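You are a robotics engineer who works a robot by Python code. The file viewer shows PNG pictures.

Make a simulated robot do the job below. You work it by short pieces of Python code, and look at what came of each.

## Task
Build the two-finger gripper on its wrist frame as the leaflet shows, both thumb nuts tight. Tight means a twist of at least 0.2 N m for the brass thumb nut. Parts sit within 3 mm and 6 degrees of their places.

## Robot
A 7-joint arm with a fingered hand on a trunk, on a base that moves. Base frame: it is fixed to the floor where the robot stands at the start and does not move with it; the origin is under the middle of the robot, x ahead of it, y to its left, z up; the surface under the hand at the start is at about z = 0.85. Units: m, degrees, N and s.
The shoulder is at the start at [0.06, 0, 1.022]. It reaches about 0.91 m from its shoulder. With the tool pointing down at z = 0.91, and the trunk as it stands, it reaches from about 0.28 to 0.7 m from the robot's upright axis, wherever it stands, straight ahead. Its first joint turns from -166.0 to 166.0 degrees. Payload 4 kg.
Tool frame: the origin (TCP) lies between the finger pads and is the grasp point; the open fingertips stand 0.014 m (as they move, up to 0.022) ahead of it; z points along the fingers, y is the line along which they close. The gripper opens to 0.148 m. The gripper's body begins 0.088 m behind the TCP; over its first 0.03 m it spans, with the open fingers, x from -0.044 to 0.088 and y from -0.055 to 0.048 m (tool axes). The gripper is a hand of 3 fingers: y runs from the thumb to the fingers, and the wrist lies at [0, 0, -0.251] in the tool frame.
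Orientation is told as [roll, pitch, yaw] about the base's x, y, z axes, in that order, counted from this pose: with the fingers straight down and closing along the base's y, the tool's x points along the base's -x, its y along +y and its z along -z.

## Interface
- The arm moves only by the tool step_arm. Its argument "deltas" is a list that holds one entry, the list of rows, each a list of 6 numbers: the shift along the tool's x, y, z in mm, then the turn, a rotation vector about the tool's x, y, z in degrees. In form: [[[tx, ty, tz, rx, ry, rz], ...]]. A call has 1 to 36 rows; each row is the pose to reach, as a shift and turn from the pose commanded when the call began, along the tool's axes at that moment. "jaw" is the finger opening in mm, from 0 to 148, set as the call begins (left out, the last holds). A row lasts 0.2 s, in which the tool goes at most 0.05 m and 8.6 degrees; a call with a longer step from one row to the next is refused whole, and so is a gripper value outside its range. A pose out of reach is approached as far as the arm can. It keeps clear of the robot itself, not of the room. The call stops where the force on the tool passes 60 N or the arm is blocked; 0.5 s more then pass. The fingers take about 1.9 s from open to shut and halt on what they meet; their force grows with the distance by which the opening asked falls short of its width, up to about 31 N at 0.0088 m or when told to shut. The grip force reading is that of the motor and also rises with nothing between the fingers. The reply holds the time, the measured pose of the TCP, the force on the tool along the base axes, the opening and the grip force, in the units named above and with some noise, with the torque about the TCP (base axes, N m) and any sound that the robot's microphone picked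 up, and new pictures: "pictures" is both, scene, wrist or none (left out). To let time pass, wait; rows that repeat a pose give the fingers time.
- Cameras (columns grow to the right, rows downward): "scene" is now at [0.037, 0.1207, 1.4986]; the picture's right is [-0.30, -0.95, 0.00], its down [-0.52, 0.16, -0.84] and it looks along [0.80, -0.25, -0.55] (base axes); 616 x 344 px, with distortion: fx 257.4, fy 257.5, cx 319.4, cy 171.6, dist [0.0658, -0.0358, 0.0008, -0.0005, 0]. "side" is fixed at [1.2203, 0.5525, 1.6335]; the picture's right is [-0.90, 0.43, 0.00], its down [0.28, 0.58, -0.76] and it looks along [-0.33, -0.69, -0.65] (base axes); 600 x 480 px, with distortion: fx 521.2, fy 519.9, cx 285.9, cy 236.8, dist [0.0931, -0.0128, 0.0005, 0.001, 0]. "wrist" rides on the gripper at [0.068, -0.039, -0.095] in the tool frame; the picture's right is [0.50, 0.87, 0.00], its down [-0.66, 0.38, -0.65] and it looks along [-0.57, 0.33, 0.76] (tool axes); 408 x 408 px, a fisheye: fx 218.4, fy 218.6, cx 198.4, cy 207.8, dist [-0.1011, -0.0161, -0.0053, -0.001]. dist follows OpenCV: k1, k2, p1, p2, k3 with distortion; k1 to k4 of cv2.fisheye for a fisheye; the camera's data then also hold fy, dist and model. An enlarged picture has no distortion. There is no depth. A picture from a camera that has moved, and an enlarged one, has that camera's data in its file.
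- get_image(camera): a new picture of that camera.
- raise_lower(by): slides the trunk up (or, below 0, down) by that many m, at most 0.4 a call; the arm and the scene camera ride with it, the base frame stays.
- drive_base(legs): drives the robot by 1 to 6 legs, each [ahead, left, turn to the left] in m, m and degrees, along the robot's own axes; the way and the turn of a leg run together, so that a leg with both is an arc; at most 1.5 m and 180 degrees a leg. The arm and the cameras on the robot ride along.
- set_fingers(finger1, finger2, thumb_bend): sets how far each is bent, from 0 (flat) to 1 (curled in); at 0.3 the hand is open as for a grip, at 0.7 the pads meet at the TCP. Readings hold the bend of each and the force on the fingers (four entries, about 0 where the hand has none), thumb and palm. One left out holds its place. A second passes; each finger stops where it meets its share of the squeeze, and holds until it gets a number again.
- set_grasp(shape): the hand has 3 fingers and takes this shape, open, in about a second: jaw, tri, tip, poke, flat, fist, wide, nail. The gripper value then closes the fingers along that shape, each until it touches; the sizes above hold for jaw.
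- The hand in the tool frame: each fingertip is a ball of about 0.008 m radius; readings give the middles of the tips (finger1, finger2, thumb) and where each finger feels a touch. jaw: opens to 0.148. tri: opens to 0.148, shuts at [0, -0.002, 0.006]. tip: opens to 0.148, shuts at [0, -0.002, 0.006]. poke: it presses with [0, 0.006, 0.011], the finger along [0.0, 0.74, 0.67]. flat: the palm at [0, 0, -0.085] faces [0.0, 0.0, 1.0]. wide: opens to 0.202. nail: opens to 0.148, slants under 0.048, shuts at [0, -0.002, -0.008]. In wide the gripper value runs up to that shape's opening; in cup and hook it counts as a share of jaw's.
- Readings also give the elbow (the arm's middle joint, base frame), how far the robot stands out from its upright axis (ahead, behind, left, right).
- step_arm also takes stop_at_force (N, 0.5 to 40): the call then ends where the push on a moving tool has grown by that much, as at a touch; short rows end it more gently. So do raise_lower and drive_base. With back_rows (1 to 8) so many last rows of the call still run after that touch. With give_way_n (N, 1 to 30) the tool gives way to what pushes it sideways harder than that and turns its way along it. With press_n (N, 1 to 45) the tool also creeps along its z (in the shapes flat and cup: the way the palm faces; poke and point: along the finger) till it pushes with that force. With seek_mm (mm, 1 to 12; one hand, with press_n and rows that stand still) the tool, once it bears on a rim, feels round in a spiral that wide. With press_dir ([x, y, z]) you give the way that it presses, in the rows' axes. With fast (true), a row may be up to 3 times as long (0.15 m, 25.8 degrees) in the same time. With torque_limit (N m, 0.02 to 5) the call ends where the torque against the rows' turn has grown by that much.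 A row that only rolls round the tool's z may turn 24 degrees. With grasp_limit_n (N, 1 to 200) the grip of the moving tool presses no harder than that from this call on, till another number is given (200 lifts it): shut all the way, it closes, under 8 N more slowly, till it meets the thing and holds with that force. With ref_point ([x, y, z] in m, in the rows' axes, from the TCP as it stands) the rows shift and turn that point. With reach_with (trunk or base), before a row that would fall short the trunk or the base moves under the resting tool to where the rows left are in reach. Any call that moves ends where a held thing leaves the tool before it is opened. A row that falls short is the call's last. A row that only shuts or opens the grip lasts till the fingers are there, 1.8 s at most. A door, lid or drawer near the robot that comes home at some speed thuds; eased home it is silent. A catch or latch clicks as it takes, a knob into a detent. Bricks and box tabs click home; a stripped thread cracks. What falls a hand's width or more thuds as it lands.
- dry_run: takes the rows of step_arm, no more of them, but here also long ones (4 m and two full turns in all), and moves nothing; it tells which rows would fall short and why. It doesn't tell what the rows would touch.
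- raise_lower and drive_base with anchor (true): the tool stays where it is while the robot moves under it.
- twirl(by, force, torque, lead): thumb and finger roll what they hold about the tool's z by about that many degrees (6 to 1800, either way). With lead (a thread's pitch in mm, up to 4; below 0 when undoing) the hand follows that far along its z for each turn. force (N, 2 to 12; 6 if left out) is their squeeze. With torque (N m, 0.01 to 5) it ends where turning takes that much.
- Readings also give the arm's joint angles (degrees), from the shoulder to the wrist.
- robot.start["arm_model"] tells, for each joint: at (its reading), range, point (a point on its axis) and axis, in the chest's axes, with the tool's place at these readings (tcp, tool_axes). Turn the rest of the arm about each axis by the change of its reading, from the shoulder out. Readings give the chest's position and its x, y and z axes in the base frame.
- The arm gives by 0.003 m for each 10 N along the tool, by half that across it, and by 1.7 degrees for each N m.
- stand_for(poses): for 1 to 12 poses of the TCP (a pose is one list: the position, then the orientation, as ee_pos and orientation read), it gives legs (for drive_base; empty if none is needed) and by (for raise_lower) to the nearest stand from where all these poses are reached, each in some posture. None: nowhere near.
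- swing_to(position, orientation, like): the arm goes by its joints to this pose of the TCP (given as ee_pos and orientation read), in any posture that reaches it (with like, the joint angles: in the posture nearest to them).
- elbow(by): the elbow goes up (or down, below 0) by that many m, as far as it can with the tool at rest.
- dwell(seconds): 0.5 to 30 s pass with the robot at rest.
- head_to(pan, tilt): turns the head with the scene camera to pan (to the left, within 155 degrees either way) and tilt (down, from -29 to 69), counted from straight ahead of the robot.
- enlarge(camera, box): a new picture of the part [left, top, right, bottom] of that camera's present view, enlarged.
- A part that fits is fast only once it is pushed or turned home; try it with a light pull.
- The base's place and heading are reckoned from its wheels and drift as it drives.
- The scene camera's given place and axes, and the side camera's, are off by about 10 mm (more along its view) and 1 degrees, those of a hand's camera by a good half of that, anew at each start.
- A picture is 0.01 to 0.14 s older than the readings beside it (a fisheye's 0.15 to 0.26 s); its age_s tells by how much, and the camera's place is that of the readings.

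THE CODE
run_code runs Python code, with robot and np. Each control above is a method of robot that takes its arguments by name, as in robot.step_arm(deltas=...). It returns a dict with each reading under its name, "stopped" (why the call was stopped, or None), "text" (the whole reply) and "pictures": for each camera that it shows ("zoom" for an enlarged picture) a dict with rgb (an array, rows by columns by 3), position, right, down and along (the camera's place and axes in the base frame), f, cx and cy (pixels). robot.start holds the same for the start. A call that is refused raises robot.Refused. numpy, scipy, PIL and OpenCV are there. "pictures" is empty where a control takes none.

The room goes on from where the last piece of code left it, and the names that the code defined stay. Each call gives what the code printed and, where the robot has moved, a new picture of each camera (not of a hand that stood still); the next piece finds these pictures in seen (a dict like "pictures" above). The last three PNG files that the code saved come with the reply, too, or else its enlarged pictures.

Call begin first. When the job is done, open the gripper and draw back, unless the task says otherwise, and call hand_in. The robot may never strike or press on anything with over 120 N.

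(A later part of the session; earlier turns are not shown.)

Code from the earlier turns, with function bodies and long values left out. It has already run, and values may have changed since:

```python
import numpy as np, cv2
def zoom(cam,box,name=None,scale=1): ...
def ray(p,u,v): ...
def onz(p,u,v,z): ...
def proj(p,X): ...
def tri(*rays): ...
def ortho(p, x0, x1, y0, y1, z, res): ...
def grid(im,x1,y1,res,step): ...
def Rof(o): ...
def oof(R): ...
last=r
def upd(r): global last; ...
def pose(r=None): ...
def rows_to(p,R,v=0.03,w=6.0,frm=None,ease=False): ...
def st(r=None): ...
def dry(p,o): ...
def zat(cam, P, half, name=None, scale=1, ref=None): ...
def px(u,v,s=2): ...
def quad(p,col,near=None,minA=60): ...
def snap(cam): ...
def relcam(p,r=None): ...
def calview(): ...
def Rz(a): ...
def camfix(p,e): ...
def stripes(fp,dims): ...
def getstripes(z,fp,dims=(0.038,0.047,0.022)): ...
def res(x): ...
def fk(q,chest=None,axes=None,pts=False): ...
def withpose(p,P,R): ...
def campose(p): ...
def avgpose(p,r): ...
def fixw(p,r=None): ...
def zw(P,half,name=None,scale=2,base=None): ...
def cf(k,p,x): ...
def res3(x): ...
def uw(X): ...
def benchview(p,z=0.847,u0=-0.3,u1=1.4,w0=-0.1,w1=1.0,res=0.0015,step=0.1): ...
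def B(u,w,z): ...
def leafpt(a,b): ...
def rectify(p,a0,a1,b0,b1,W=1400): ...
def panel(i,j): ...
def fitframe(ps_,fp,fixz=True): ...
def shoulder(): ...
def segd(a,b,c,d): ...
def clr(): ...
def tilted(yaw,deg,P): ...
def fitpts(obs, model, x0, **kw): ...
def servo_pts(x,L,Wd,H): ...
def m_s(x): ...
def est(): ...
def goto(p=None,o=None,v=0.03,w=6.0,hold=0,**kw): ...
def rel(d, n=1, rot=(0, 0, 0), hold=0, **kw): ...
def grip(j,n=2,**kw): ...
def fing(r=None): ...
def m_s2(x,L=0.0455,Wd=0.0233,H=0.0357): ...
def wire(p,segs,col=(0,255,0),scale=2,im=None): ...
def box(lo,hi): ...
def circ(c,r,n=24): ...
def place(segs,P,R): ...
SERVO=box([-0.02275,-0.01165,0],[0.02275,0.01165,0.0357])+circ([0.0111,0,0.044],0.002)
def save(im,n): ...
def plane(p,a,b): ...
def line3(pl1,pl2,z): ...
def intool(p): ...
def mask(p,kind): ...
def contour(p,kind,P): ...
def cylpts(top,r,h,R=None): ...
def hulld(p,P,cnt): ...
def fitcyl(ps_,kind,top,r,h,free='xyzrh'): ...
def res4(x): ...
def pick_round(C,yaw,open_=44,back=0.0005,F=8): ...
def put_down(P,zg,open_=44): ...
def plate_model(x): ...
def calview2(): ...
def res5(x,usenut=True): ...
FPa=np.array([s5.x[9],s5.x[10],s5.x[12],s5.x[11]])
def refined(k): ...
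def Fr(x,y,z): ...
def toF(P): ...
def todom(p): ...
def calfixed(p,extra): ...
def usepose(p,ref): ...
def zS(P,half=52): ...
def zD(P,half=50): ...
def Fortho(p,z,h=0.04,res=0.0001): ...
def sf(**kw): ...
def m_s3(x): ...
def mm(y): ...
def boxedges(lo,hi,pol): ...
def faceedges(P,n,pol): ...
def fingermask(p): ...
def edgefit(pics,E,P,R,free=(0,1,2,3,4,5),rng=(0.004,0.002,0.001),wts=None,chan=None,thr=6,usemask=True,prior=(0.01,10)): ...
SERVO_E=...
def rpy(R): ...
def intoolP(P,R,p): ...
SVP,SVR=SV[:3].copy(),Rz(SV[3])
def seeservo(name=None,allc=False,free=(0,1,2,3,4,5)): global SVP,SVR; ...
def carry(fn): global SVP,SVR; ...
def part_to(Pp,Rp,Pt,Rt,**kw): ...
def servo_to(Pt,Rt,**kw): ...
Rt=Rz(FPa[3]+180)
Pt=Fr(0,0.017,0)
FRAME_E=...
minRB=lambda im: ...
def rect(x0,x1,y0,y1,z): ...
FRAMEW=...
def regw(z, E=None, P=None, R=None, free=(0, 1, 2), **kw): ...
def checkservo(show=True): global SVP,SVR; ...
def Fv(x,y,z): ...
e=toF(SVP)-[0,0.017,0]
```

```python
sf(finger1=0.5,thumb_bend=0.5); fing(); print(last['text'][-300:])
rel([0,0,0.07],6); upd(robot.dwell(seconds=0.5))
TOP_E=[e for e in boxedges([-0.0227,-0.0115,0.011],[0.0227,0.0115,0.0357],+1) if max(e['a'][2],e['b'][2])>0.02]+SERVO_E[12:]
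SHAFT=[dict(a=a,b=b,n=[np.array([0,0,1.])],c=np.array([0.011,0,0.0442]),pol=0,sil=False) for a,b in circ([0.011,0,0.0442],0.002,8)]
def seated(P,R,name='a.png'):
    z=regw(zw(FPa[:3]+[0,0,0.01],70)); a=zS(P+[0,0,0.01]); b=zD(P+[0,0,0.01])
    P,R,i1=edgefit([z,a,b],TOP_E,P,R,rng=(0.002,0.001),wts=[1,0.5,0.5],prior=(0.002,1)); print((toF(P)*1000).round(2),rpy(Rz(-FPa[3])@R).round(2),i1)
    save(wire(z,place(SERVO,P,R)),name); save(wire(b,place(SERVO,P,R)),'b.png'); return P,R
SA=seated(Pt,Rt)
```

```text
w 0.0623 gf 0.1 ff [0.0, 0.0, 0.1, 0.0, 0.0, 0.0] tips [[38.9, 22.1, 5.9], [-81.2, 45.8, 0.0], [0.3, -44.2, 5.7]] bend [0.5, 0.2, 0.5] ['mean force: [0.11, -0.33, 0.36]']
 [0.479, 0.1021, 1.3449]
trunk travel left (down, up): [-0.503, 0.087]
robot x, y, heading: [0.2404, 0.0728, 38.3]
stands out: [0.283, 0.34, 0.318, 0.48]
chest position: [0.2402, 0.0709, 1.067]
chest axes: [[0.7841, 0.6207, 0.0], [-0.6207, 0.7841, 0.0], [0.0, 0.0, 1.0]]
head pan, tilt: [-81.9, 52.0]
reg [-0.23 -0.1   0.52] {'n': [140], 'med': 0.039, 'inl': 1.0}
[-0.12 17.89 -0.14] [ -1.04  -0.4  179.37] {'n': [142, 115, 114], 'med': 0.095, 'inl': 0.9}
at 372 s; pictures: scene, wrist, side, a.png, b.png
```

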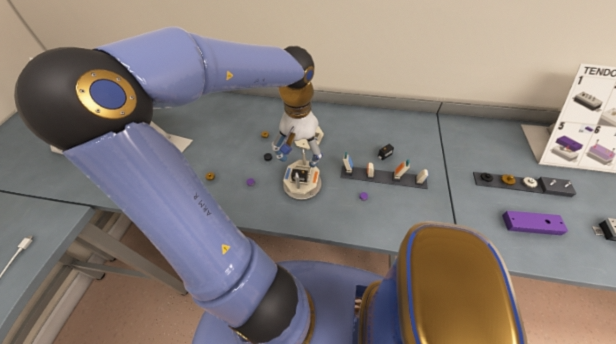

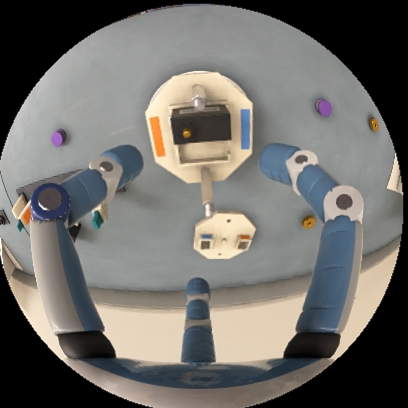

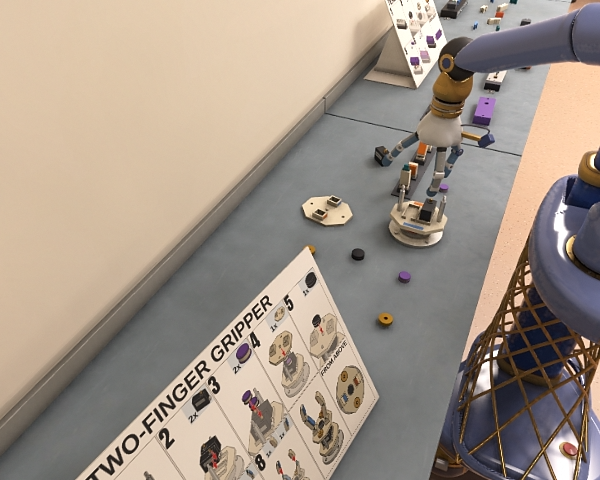

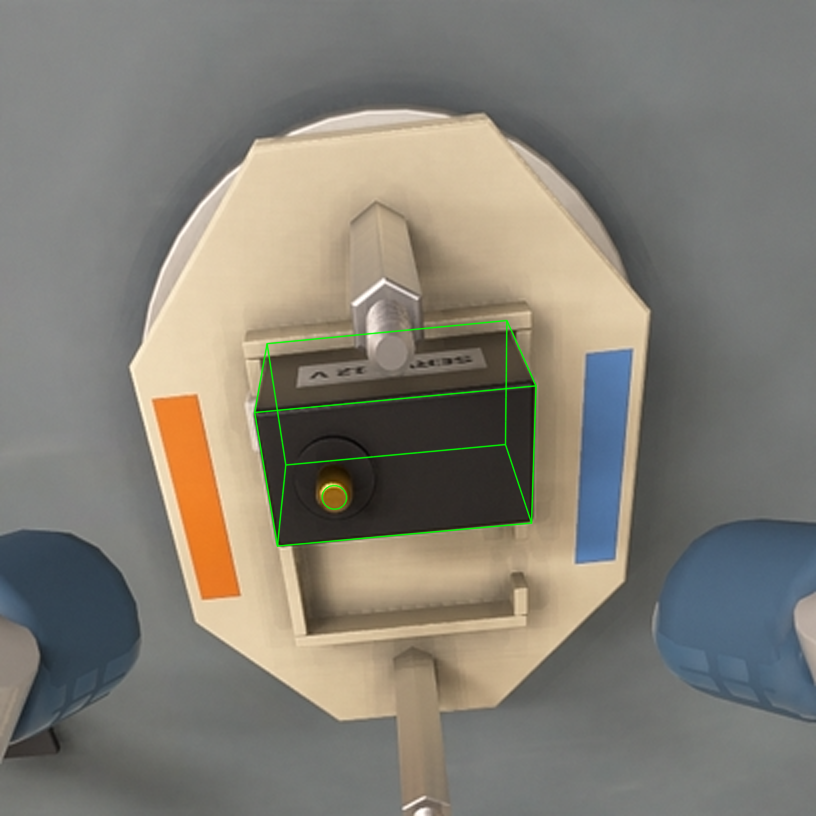

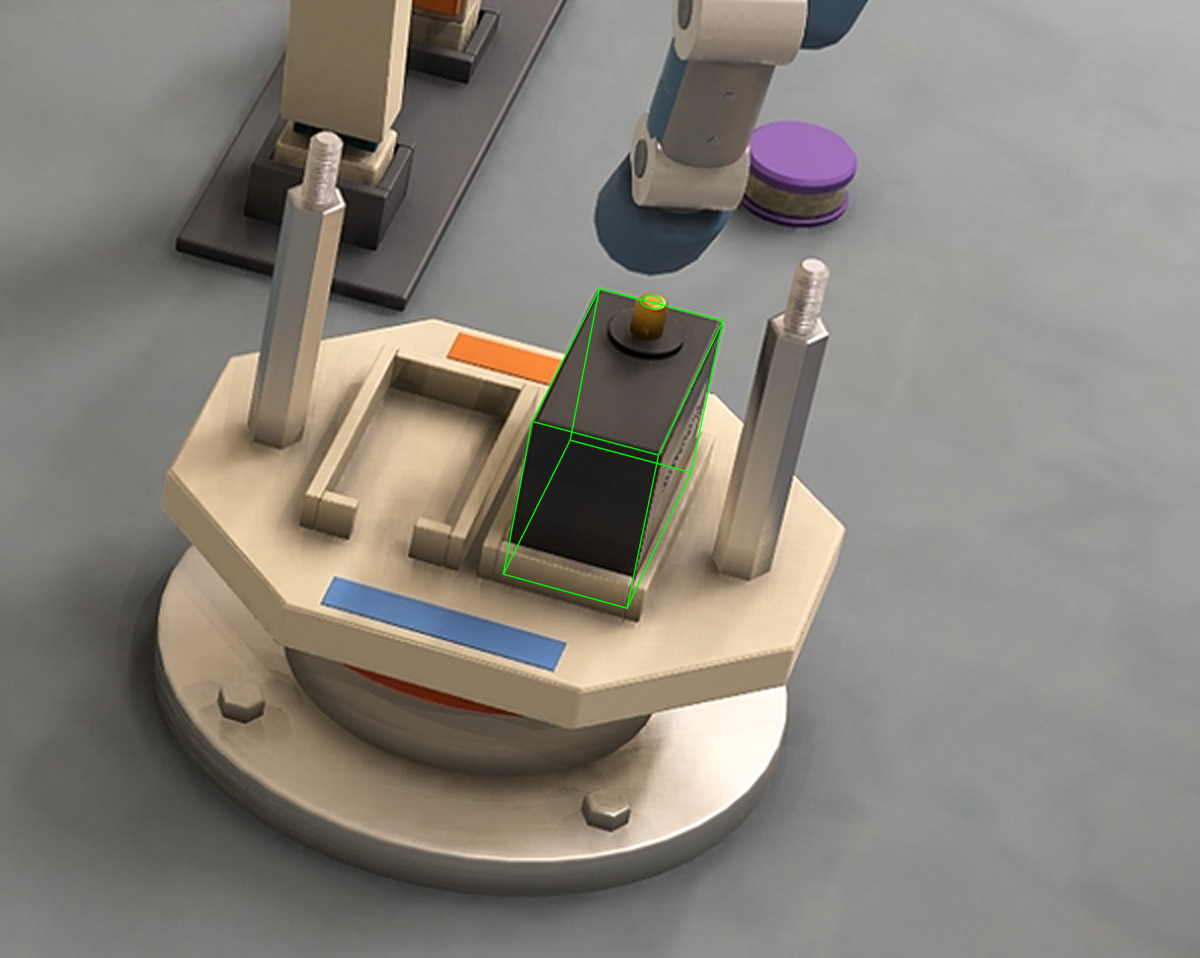

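```python
S1p=B(0.055,0.63,0.8505)
goto(B(0.28,0.52,1.05),[0,0,-100]); grip(110,3)
goto(B(0.08,0.60,1.01),[0,0,-150]); clr(); upd(robot.dwell(seconds=0.5))
za=zw(S1p+[0,0,0.02],40,'a.png')
sS=zS(B(0.07,0.57,0.88),60); save(cv2.resize(sS['rgb'],None,fx=2,fy=2,interpolation=cv2.INTER_CUBIC),'b.png')
w=fixw(snap('wrist')); save(benchview(w,0.8505,-0.12,0.25,0.45,0.75,0.0004,0.05),'c.png')
```

```text
tcp [0.081  0.6006 1.0073] elbow [0.3169 0.3769 1.2518] wrist [0.0805 0.6006 1.2583] fore-leaf 0.485 upper-leaf 0.485 hand-leaf 0.666 reach 0.582 [78.5, 54.9, -71.2, 70.1, 50.9, 87.1, -43.0]
at 377 s; pictures: scene, wrist, side, a.png, b.png, c.png
```

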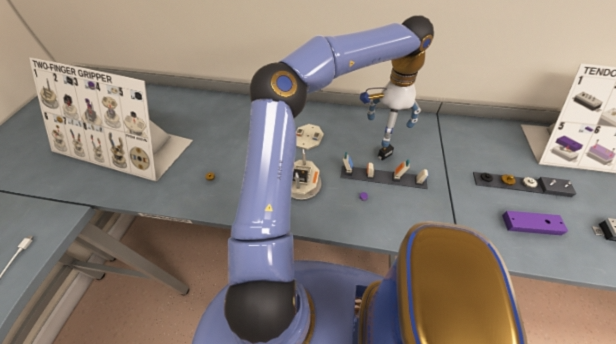

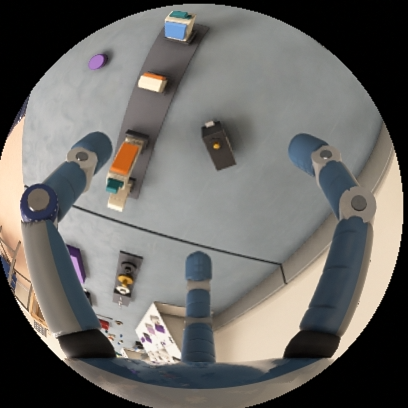

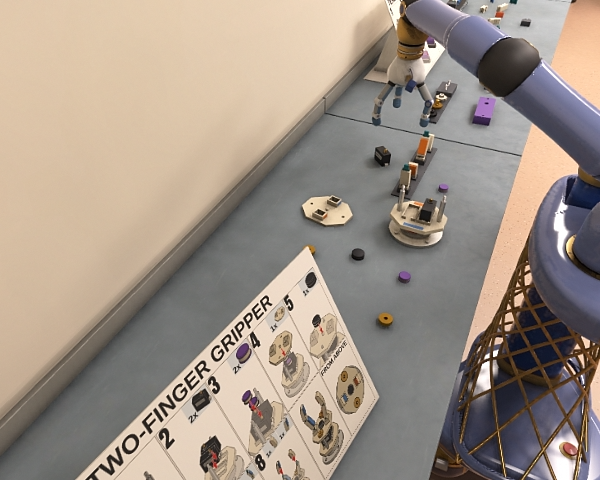

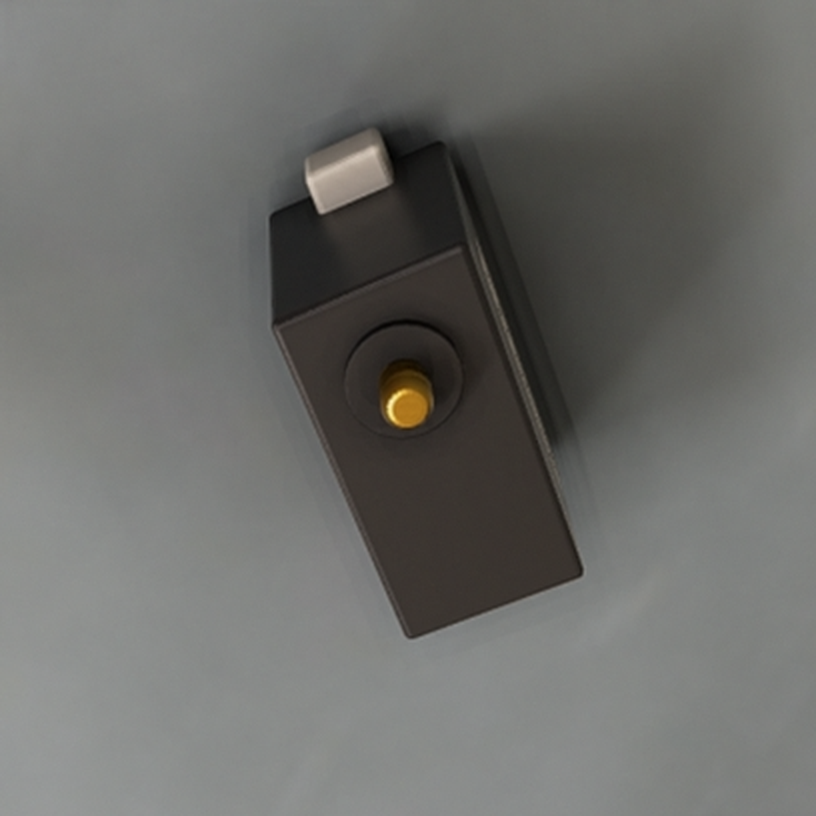

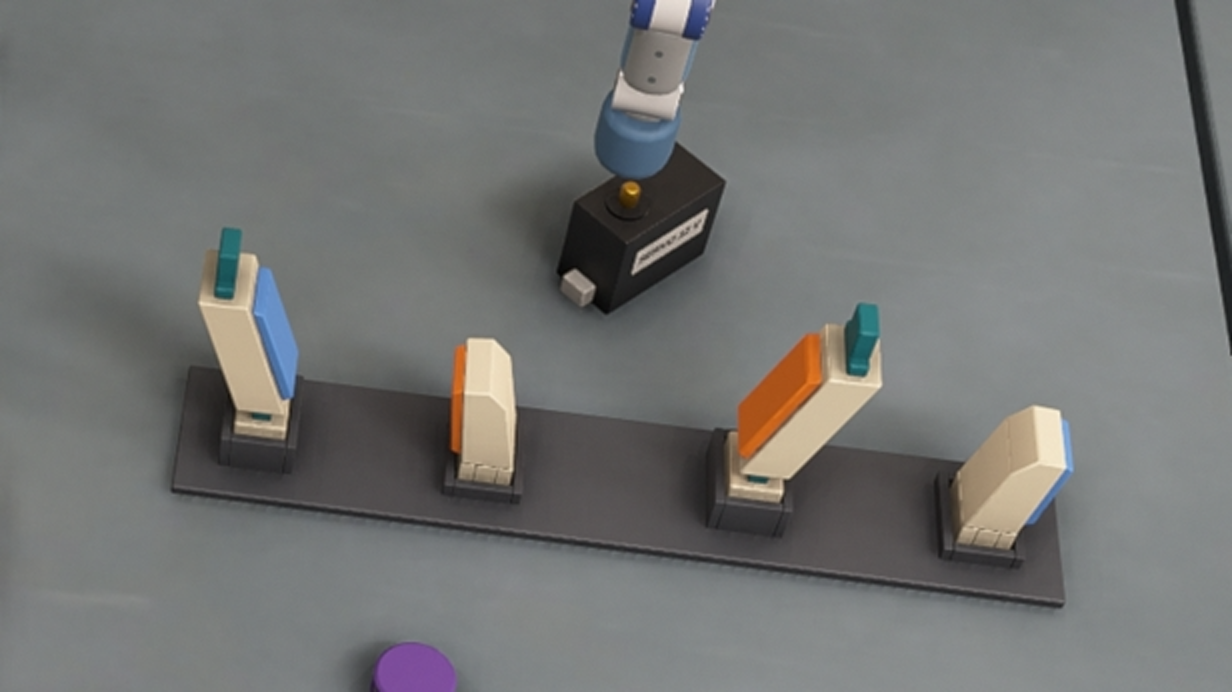

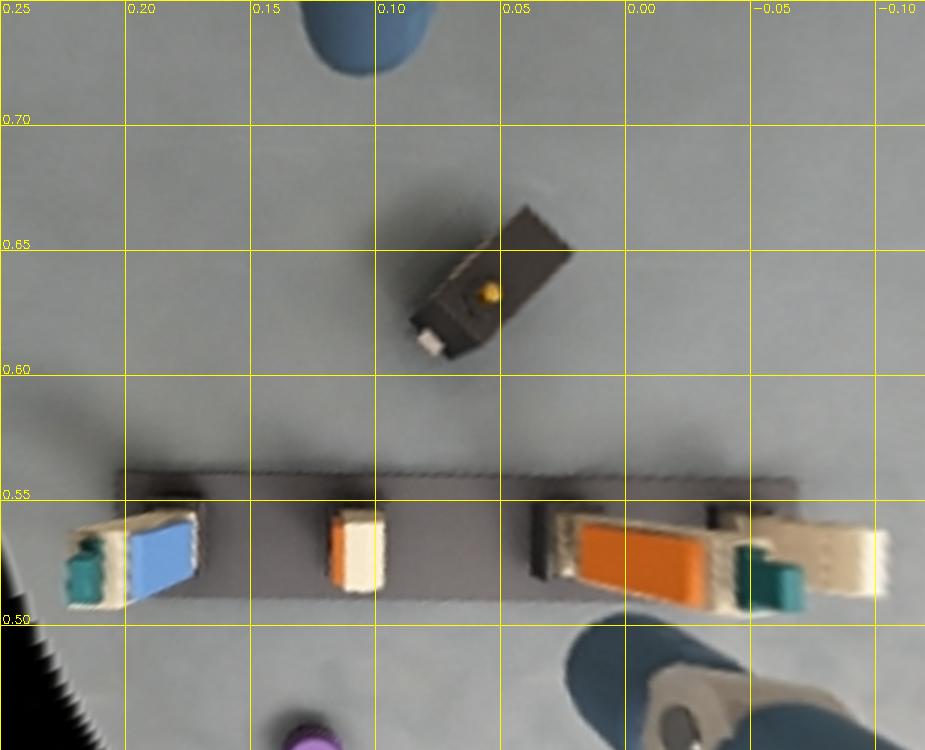

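```python
ob=[(za,(1,1,1),px(272,329)),(za,(1,-1,1),px(464,245)),(za,(-1,-1,1),px(584,573)),(za,(-1,1,1),px(410,640)),(za,(1,1,0),px(269,213)),(za,(1,-1,0),px(444,140)),(za,'sh',px(406,409))]
s=fitpts(ob,m_s2,np.r_[S1p,85]); print(s.x,s.fun.round(1))
SVP,SVR,info=edgefit([za],SERVO_E,s.x[:3],s.x[3],free=(0,1,2,5)); print(SVP,uw(SVP),rpy(SVR),info)
yaw=rpy(SVR)[2]; yd=Rz(yaw)@[0,1,0]; psi=yaw+60
Pg=np.r_[SVP[:2],0.8505]+yd*0.0168+[0,0,0.032]
grip(72,3); sf(finger2=0.57); fing()
goto(Pg+[0,0,0.09],[0,0,psi],v=0.015); clr()
goto(Pg+[0,0,0.04],[0,0,psi],v=0.01,stop_at_force=3); upd(robot.dwell(seconds=0.5)); seeservo('a.png',free=(0,1,2,5))
sS=zS(B(0.07,0.57,0.90),60); save(cv2.resize(sS['rgb'],None,fx=1.5,fy=1.5,interpolation=cv2.INTER_CUBIC),'b.png')
sD=zD(B(0.05,0.58,0.90),50); save(cv2.resize(sD['rgb'],None,fx=1.5,fy=1.5,interpolation=cv2.INTER_CUBIC),'c.png')
```

```text
[ 0.44   -0.457   0.8499 84.0969] [ 0.1 -1.3 -0.1 -0.1 -0.1  1.4  0.2  0.1  0.2  1.2 -2.3  0.1  0.7 -1. ]
[ 0.4398 -0.4564  0.8509] [0.0622 0.6307 0.8509] [ 0.      0.     83.4613] {'n': [153], 'med': 0.116, 'inl': 0.73}
w 0.0606 gf 0.0 ff [0.0, 0.0, 0.0, 0.1, 0.0, 0.0] tips [[38.2, 21.8, 6.5], [-29.9, 16.2, 5.3], [0.2, -44.5, 6.2]] bend [0.51, 0.56, 0.51] ['mean force: [0.11, 0.07, 0.25]']
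tcp [0.0501 0.6201 0.9746] elbow [0.291  0.4042 1.2063] wrist [0.0506 0.6218 1.2256] fore-leaf 0.488 upper-leaf 0.488 hand-leaf 0.697 reach 0.601 [83.8, 64.8, -76.7, 62.7, 61.4, 90.7, 21.1]
servo [ 0.4412 -0.4567  0.8516] [ 0.    0.   83.42] rel [ 17.5  -2.3 -70.2] {'n': [162], 'med': 0.112, 'inl': 0.86}
at 386 s; pictures: scene, wrist, side, a.png, b.png, c.png
```

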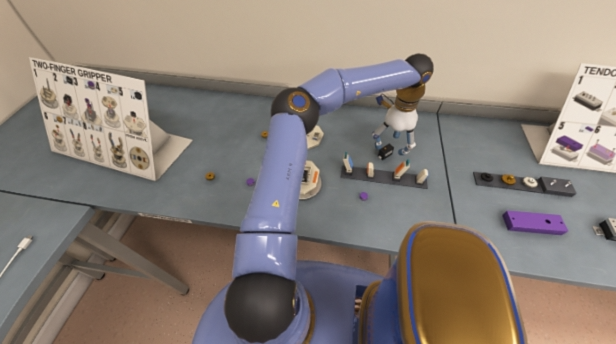

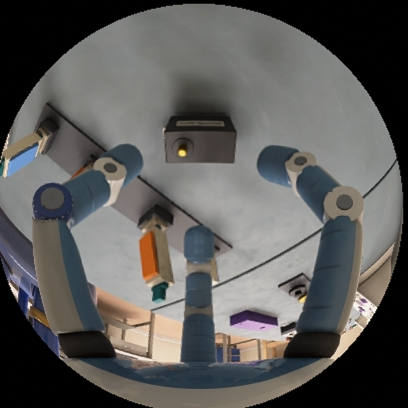

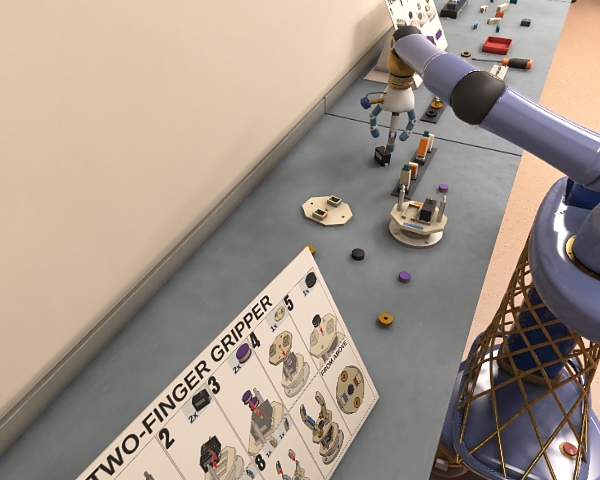

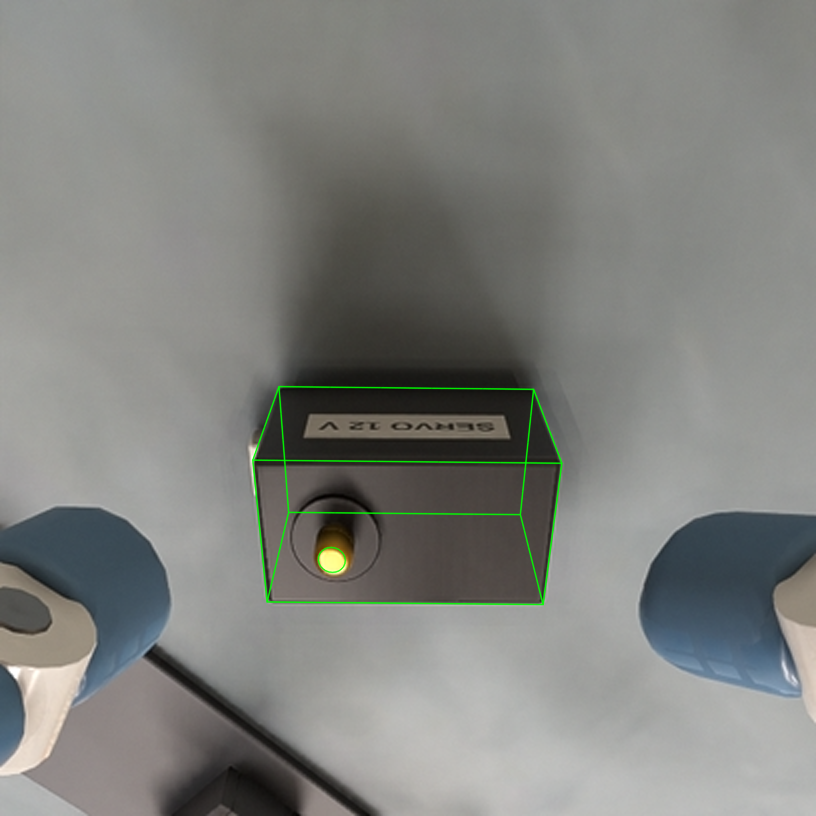

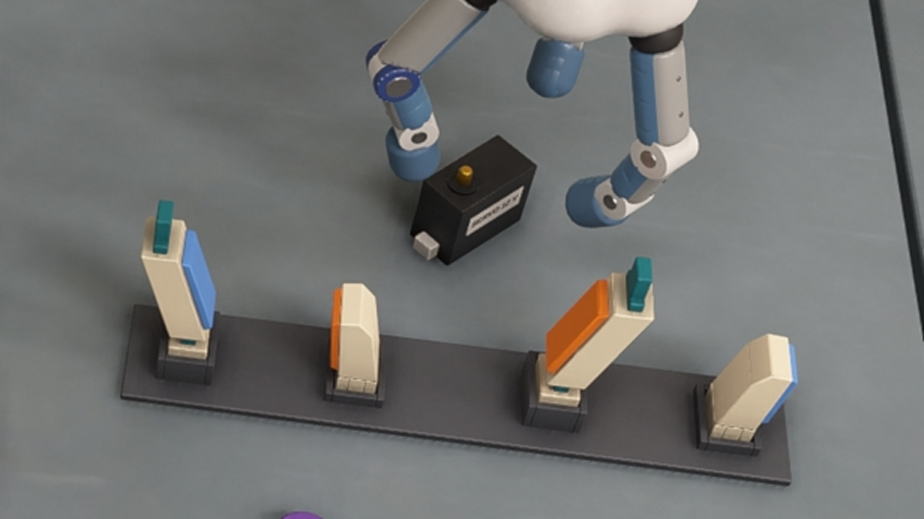

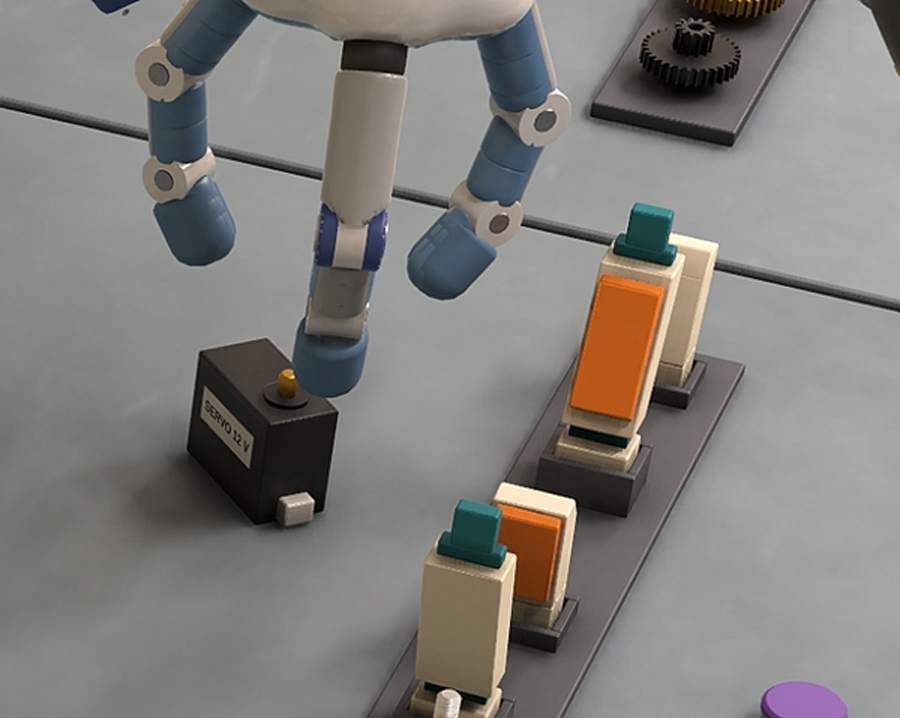

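```python
upd(robot.elbow(by=0.05)); clr()
yaw=rpy(SVR)[2]; yd=Rz(yaw)@[0,1,0]; psi=yaw+60
Pg=np.r_[SVP[:2],0.8505]+yd*0.0168+[0,0,0.032]
goto(Pg,[0,0,psi],v=0.008,stop_at_force=3); clr()
for b in (0.545,0.565,0.58):
    sf(finger1=b,thumb_bend=b); fing(); seeservo()
carry(lambda:rel([0,0,0.012],4)); fing(); seeservo('a.png')
```

```text
tcp [0.0501 0.6195 0.9218] elbow [0.2724 0.3892 1.2309] wrist [0.05   0.6191 1.1728] fore-leaf 0.515 upper-leaf 0.515 hand-leaf 0.698 reach 0.589 [88.4, 57.0, -53.2, 68.1, 44.3, 74.6, 26.0]
tcp [0.0514 0.6208 0.8811] elbow [0.2724 0.3984 1.2169] wrist [0.0514 0.6208 1.1321] fore-leaf 0.510 upper-leaf 0.510 hand-leaf 0.696 reach 0.584 [88.6, 59.8, -51.3, 69.9, 45.9, 70.3, 25.1]
w 0.0507 gf 0.1 ff [0.1, 0.0, 0.0, 0.0, 0.0, 0.0] tips [[33.0, 18.8, 5.8], [-29.9, 16.2, 5.3], [0.4, -37.8, 6.2]] bend [0.54, 0.56, 0.54] ['mean force: [-0.01, 0.07, -0.27]']
servo [ 0.4404 -0.4569  0.8509] [ 0.52  0.07 83.83] rel [ 15.5  -1.8 -31. ] {'n': [152], 'med': 0.032, 'inl': 0.97}
w 0.0444 gf 1.6 ff [1.6, 0.0, 0.1, 0.0, 1.3, 0.0] tips [[30.7, 18.3, 5.5], [-29.9, 16.2, 5.3], [-0.3, -34.6, 6.1]] bend [0.56, 0.56, 0.56] ['mean force: [0.04, 0.01, -0.07]', 'touch: [[0.0255, 0.0116, 0.0054], -, [0.0031, -0.0283, 0.0058]]']
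servo [ 0.4401 -0.4572  0.8509] [ 0.48 -0.03 83.92] rel [ 15.1  -2.1 -31. ] {'n': [140], 'med': 0.038, 'inl': 0.94}
w 0.043 gf 4.9 ff [4.7, 0.1, 0.1, 0.0, 4.7, 0.0] tips [[29.7, 17.0, 7.2], [-29.9, 16.2, 5.3], [-0.1, -31.5, 7.4]] bend [0.56, 0.56, 0.58] ['mean force: [0.04, 0.23, 0.9]', 'touch: [[0.0263, 0.0126, 0.0069], -, [0.0034, -0.0272, 0.0071]]']
servo [ 0.4389 -0.4583  0.8515] [ 0.45 -0.09 84.46] rel [ 14.2  -2.8 -31.6] {'n': [136], 'med': 0.036, 'inl': 0.94}
w 0.043 gf 4.5 ff [4.7, 0.0, 0.1, 0.0, 4.7, 0.0] tips [[29.7, 17.0, 7.2], [-29.9, 16.2, 5.3], [-0.1, -31.5, 7.4]] bend [0.55, 0.56, 0.58] ['touch: [[0.0269, 0.0118, 0.0071], -, [0.0037, -0.0266, 0.0077]]']
servo [ 0.4399 -0.4576  0.8626] [-0.5  -0.07 85.34] rel [ 14.9  -2.8 -31.7] {'n': [141], 'med': 0.021, 'inl': 0.99}
at 393 s; pictures: scene, wrist, side, a.png
```

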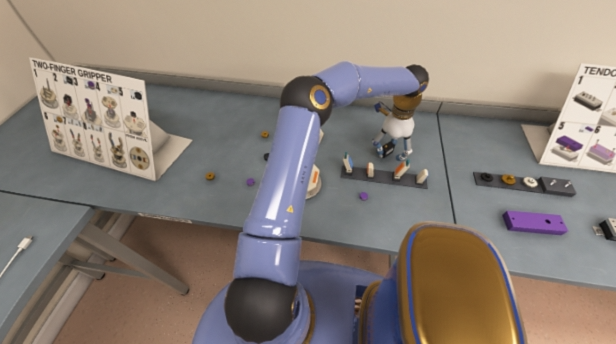

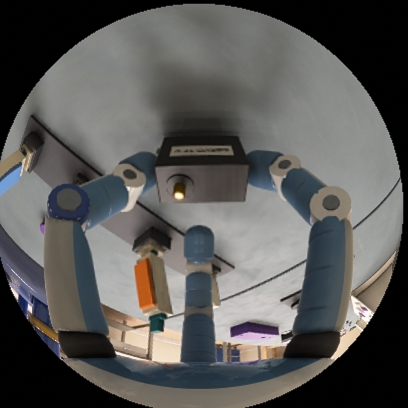

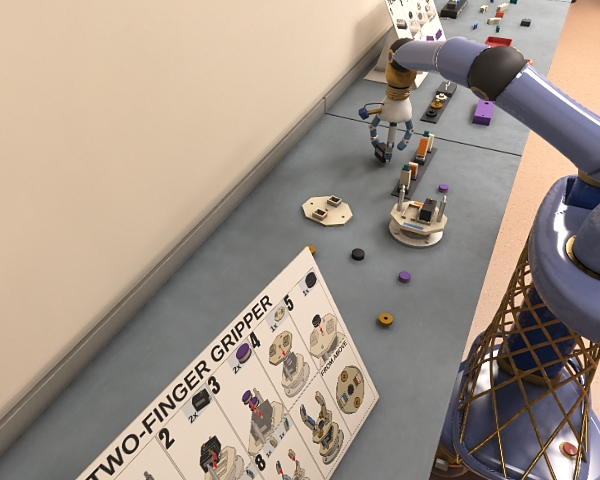

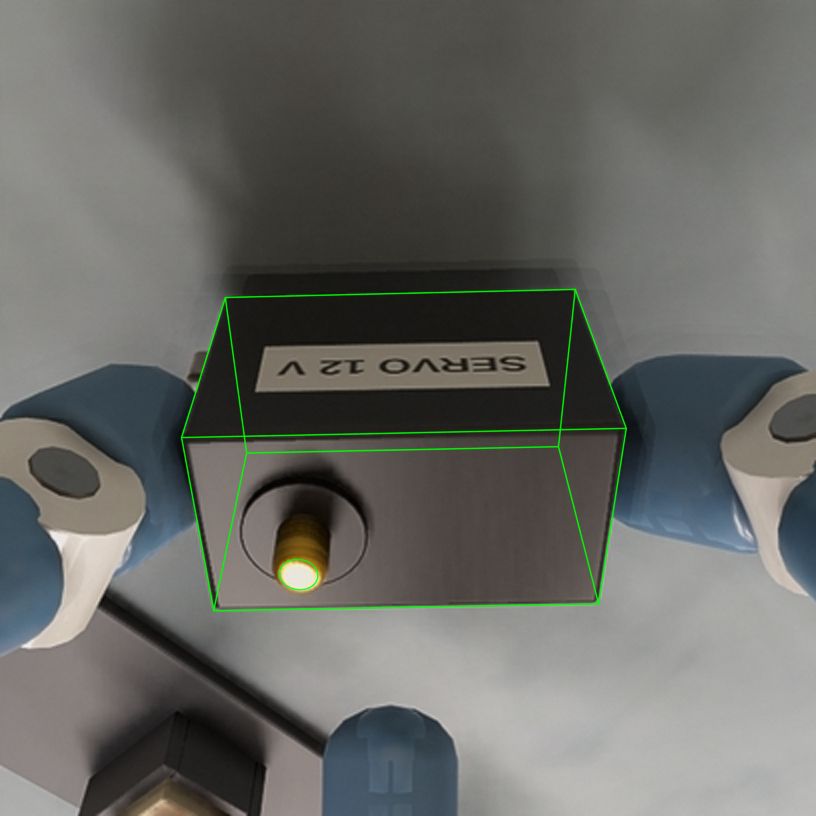

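```python
carry(lambda:goto(B(0.15,0.67,0.90),None,v=0.012)); 
for i in range(3):
    sf(finger2=0.2)
    if last['bend'][1]<0.22: break
fing(); seeservo()
if last['finger forces'][0]>3:
    carry(lambda:rel([0,0,0.122],10)); seeservo(); clr()
    Rt=Rz(FPa[3]); Pt=Fr(0,-0.017,0)
    servo_to(Pt+[0,0,0.09],Rt,v=0.015,w=4); upd(robot.dwell(seconds=0.5)); fing(); pics=seeservo('a.png'); clr()
    print(toF(SVP)*1000)
```

```text
w 0.0431 gf 4.6 ff [4.2, 0.0, 0.1, 0.0, 4.2, 0.0] tips [[28.6, 17.3, 5.8], [-70.3, 41.1, 4.2], [-0.4, -33.0, 6.2]] bend [0.56, 0.31, 0.57] ['mean force: [0.15, 0.16, -0.57]', 'touch: [[0.0266, 0.0127, 0.0065], -, [0.0038, -0.0281, 0.0062]]']
servo [ 0.5487 -0.4342  0.8688] [-3.62 -1.95 82.4 ] rel [ 15.6  -1.7 -31. ] {'n': [168], 'med': 0.044, 'inl': 1.0}
servo [ 0.5499 -0.4359  0.9907] [-4.35 -0.21 83.47] rel [ 16.3  -2.3 -31.6] {'n': [163], 'med': 0.034, 'inl': 0.99}
tcp [0.1499 0.6716 1.0222] elbow [0.2967 0.3851 1.2483] wrist [0.1503 0.6715 1.2732] fore-leaf 0.499 upper-leaf 0.499 hand-leaf 0.606 reach 0.630 [83.5, 53.9, -52.5, 50.6, 40.0, 89.4, 43.5]
w 0.0431 gf 4.2 ff [4.2, 0.1, 0.0, 0.0, 4.2, 0.1] tips [[28.6, 17.3, 5.8], [-69.7, 41.8, 2.9], [-0.4, -33.0, 6.2]] bend [0.56, 0.31, 0.57] ['mean force: [0.23, -0.38, -0.4]', 'touch: [[0.0255, 0.0124, 0.0052], -, [0.0035, -0.0279, 0.0051]]']
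servo [ 0.5514 -0.184   0.9898] [-0.15 -0.14 37.76] rel [  8.3 -11.5 -32.9] {'n': [158], 'med': 0.036, 'inl': 0.96}
tcp [0.3196 0.4724 1.0227] elbow [0.4572 0.2061 1.3392] wrist [0.3196 0.4922 1.2729] fore-leaf 0.450 upper-leaf 0.508 hand-leaf 0.433 reach 0.448 [24.0, 34.7, -84.3, 107.7, 34.1, 76.3, 91.6]
[  0.0019 -16.9193  90.7306]
at 405 s; pictures: scene, wrist, side, a.png
```

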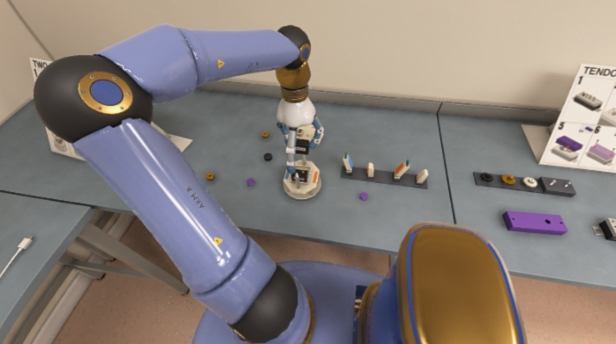

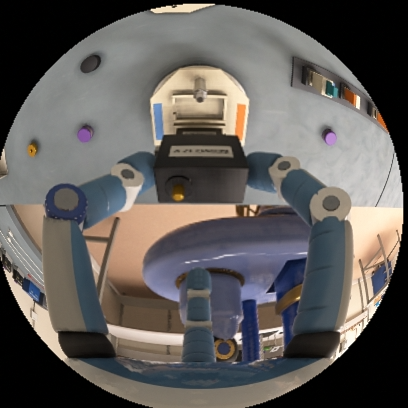

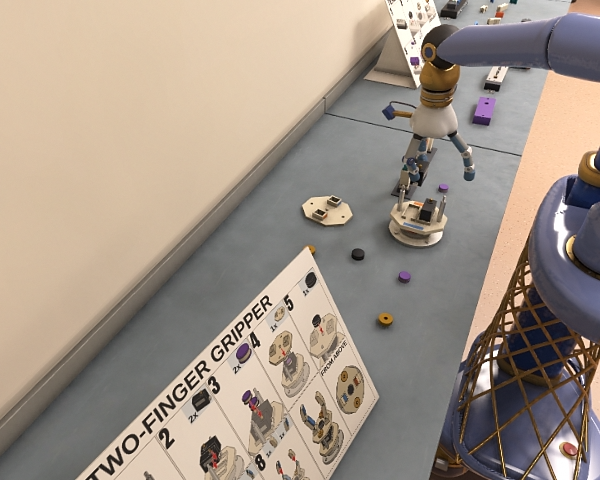

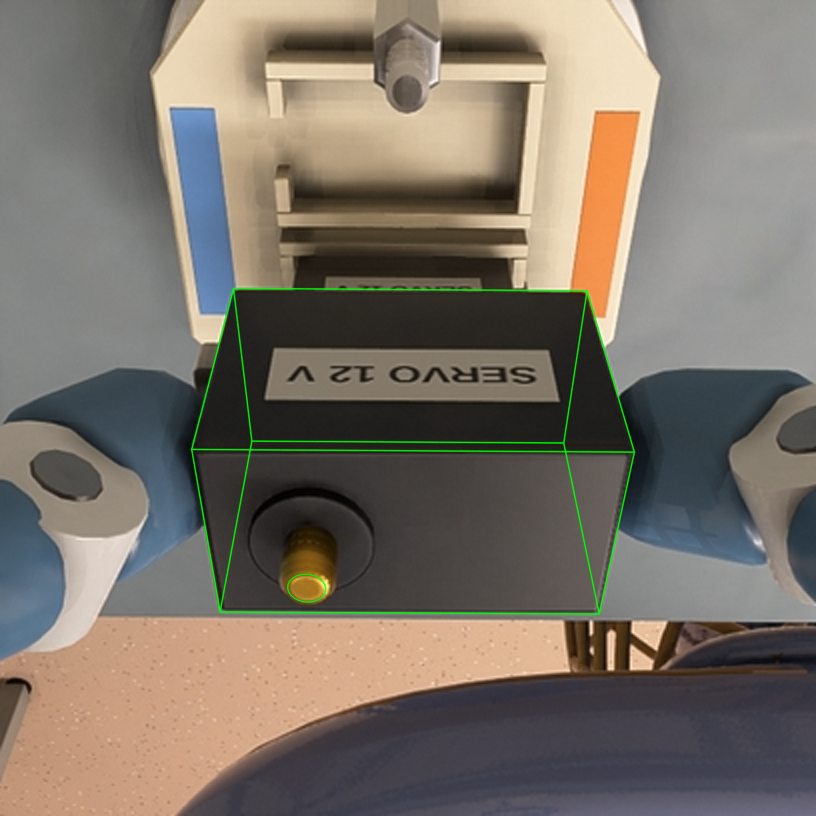

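```python
sf(finger2=0.2); fing(); seeservo()
servo_to(Pt+[0,0,0.045],Rt,v=0.01,stop_at_force=3); seeservo()
servo_to(Pt+[0,0,0.015],Rt,v=0.006,stop_at_force=3); checkservo(); fing()
```

```text
w 0.0424 gf 4.9 ff [5.0, 0.0, 0.1, 0.0, 5.0, 0.1] tips [[29.8, 17.7, 7.5], [-74.5, 43.3, 3.5], [-0.1, -31.6, 5.1]] bend [0.55, 0.27, 0.56] ['mean force: [-0.35, 0.02, -0.84]', 'touch: [[0.0269, 0.0131, 0.0061], -, [0.0026, -0.0265, 0.0051]]']
servo [ 0.5514 -0.1841  0.9898] [-0.84 -1.42 37.93] rel [  8.3 -11.6 -33. ] {'n': [165], 'med': 0.034, 'inl': 0.96}
servo [ 0.552  -0.1839  0.9439] [-0.21 -1.18 38.85] rel [  7.2 -12.  -32.6] {'n': [166], 'med': 0.036, 'inl': 1.0}
reg [-0.   -0.26  0.69] {'n': [55], 'med': 0.056, 'inl': 0.98}
wrist [ -0.22 -15.99  15.82] [ 0.42 -0.1  -0.4 ] {'n': [115], 'med': 0.036, 'inl': 0.99}
fixed [ -0.01 -15.56  16.14] {'n': [104, 106], 'med': 0.1, 'inl': 0.68}
w 0.0424 gf 5.5 ff [5.0, 0.1, 0.0, 0.0, 5.0, 0.0] tips [[29.8, 17.7, 7.5], [-74.5, 43.3, 3.5], [-0.1, -31.6, 5.1]] bend [0.55, 0.26, 0.56] ['mean force: [-0.58, -0.42, -0.45]', 'touch: [[0.0269, 0.0132, 0.0055], -, [0.0026, -0.0262, 0.0047]]']
at 410 s; pictures: scene, wrist, side, a.png, b.png, c.png
```

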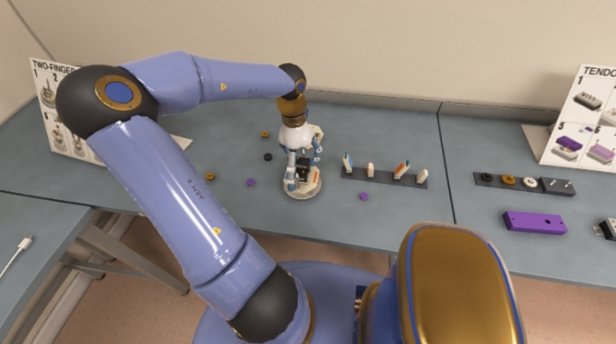

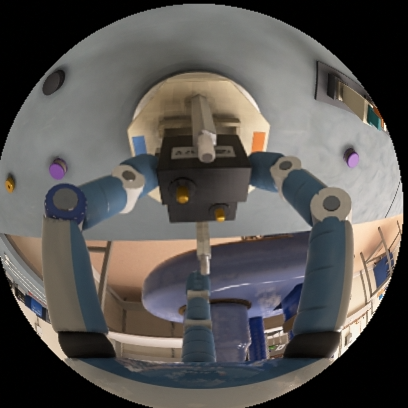

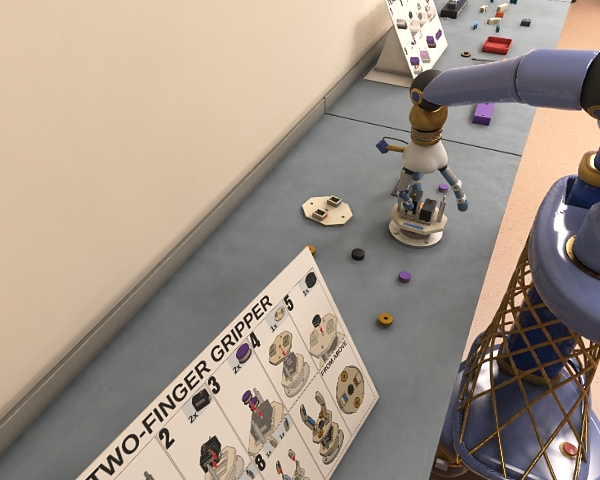

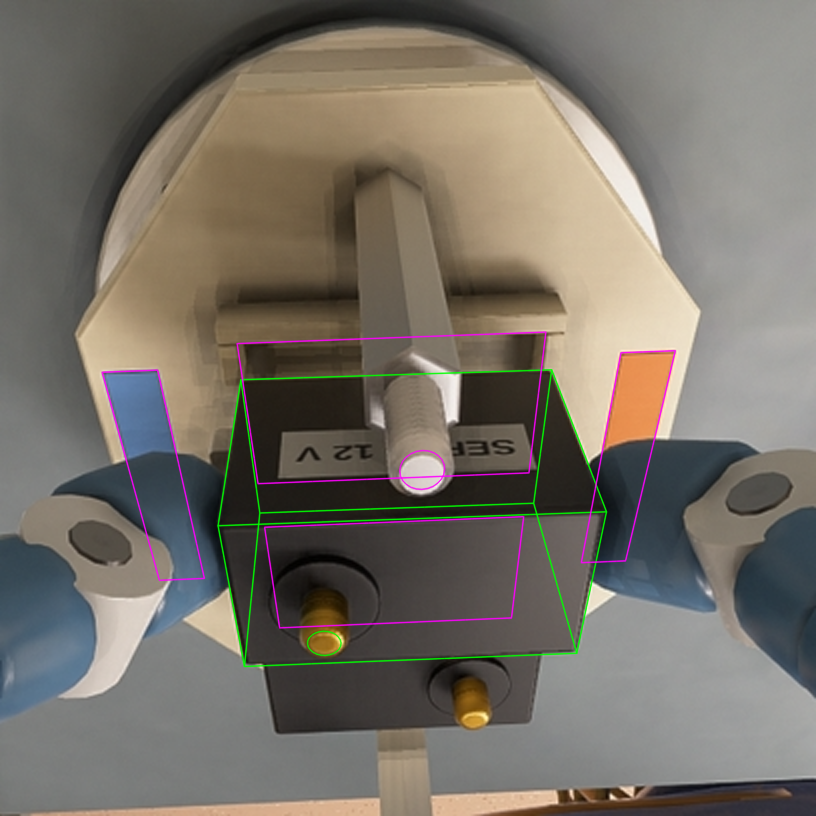

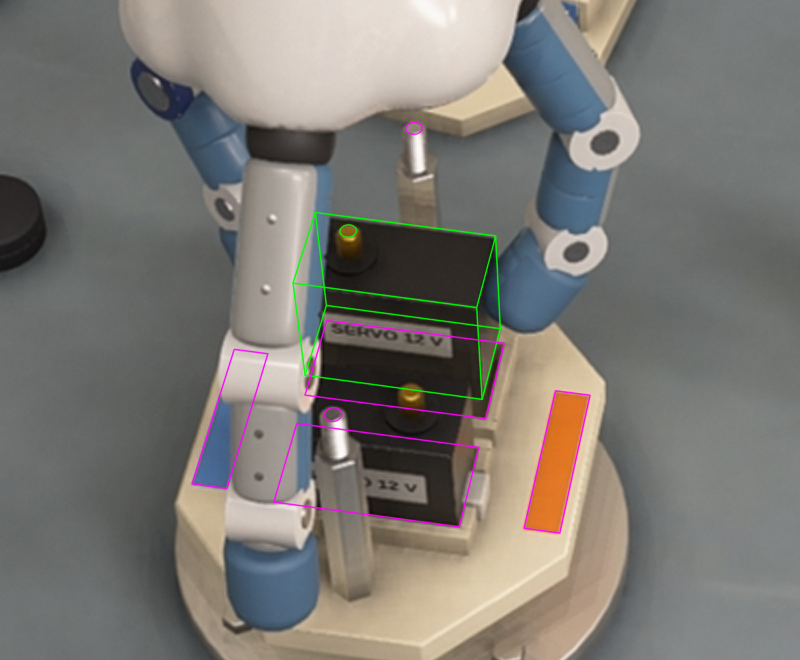

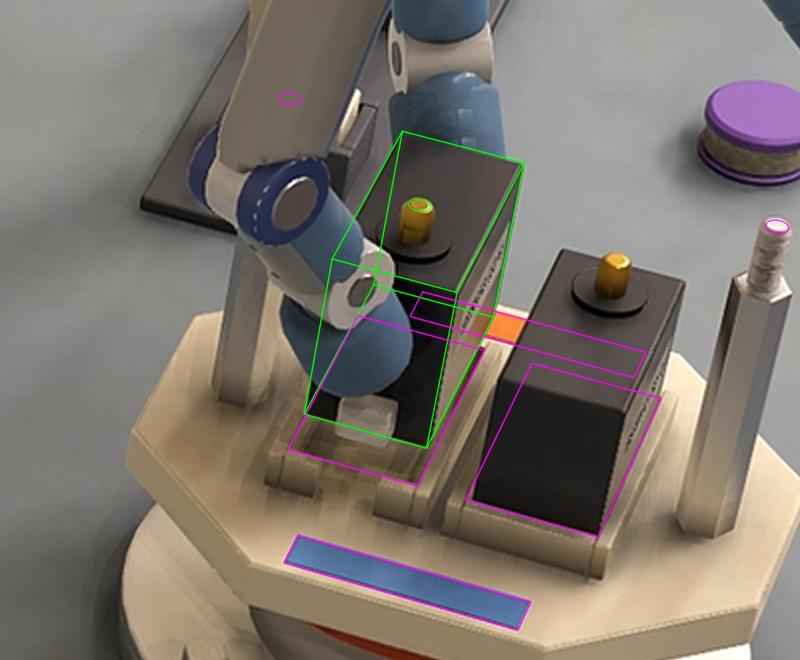

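```python
carry(lambda:rel(Fv(0.0001,-0.0011,-0.0055),3,rot=(0,0,0.3))); checkservo(False)
e=toF(SVP)-[0,-0.017,0]
if np.hypot(e[0],e[1])<0.0007:
    carry(lambda:rel(Fv(-e[0]*0.5,-e[1]*0.5,-0.014),10,stop_at_force=3)); st(); fing(); print(est()[0][2]-0.0328-FPa[2])
    save(zw(Pt,80)['rgb'],'a.png'); save(zD(Pt)['rgb'],'b.png')
```

```text
reg [-0.21 -0.07  0.31] {'n': [49], 'med': 0.067, 'inl': 0.87}
wrist [ -0.38 -17.2    9.94] [0.39 0.08 0.34] {'n': [113], 'med': 0.04, 'inl': 1.0}
fixed [ -0.19 -16.86  10.51] {'n': [110, 101], 'med': 0.093, 'inl': 0.65}
STOPPED: stopped in row 10: the force on the tool changed by as much as was asked; the commanded pose now lies on the row's line, as far along as the tool got
t 414.1 pos [0.5461, -0.1726, 0.9303] ori [5.1, -3.3, 96.6] F [0.2, 0.5, 1.0] M [-0.02, -0.02, -0.01] w 0.0427 gf 5.6 q [29.3, 42.4, -74.1, 113.9, 41.4, 65.3, 89.2]
w 0.0427 gf 5.6 ff [5.3, 0.0, 0.0, 0.0, 5.5, 0.0] tips [[30.8, 18.4, 6.0], [-74.5, 43.3, 3.5], [-0.1, -31.6, 5.1]] bend [0.55, 0.26, 0.56] ['touch: [[0.0264, 0.0132, 0.0068], -, [0.0027, -0.0267, 0.0056]]']
-0.0009344300787864634
at 414 s; pictures: scene, wrist, side, a.png, b.png
```

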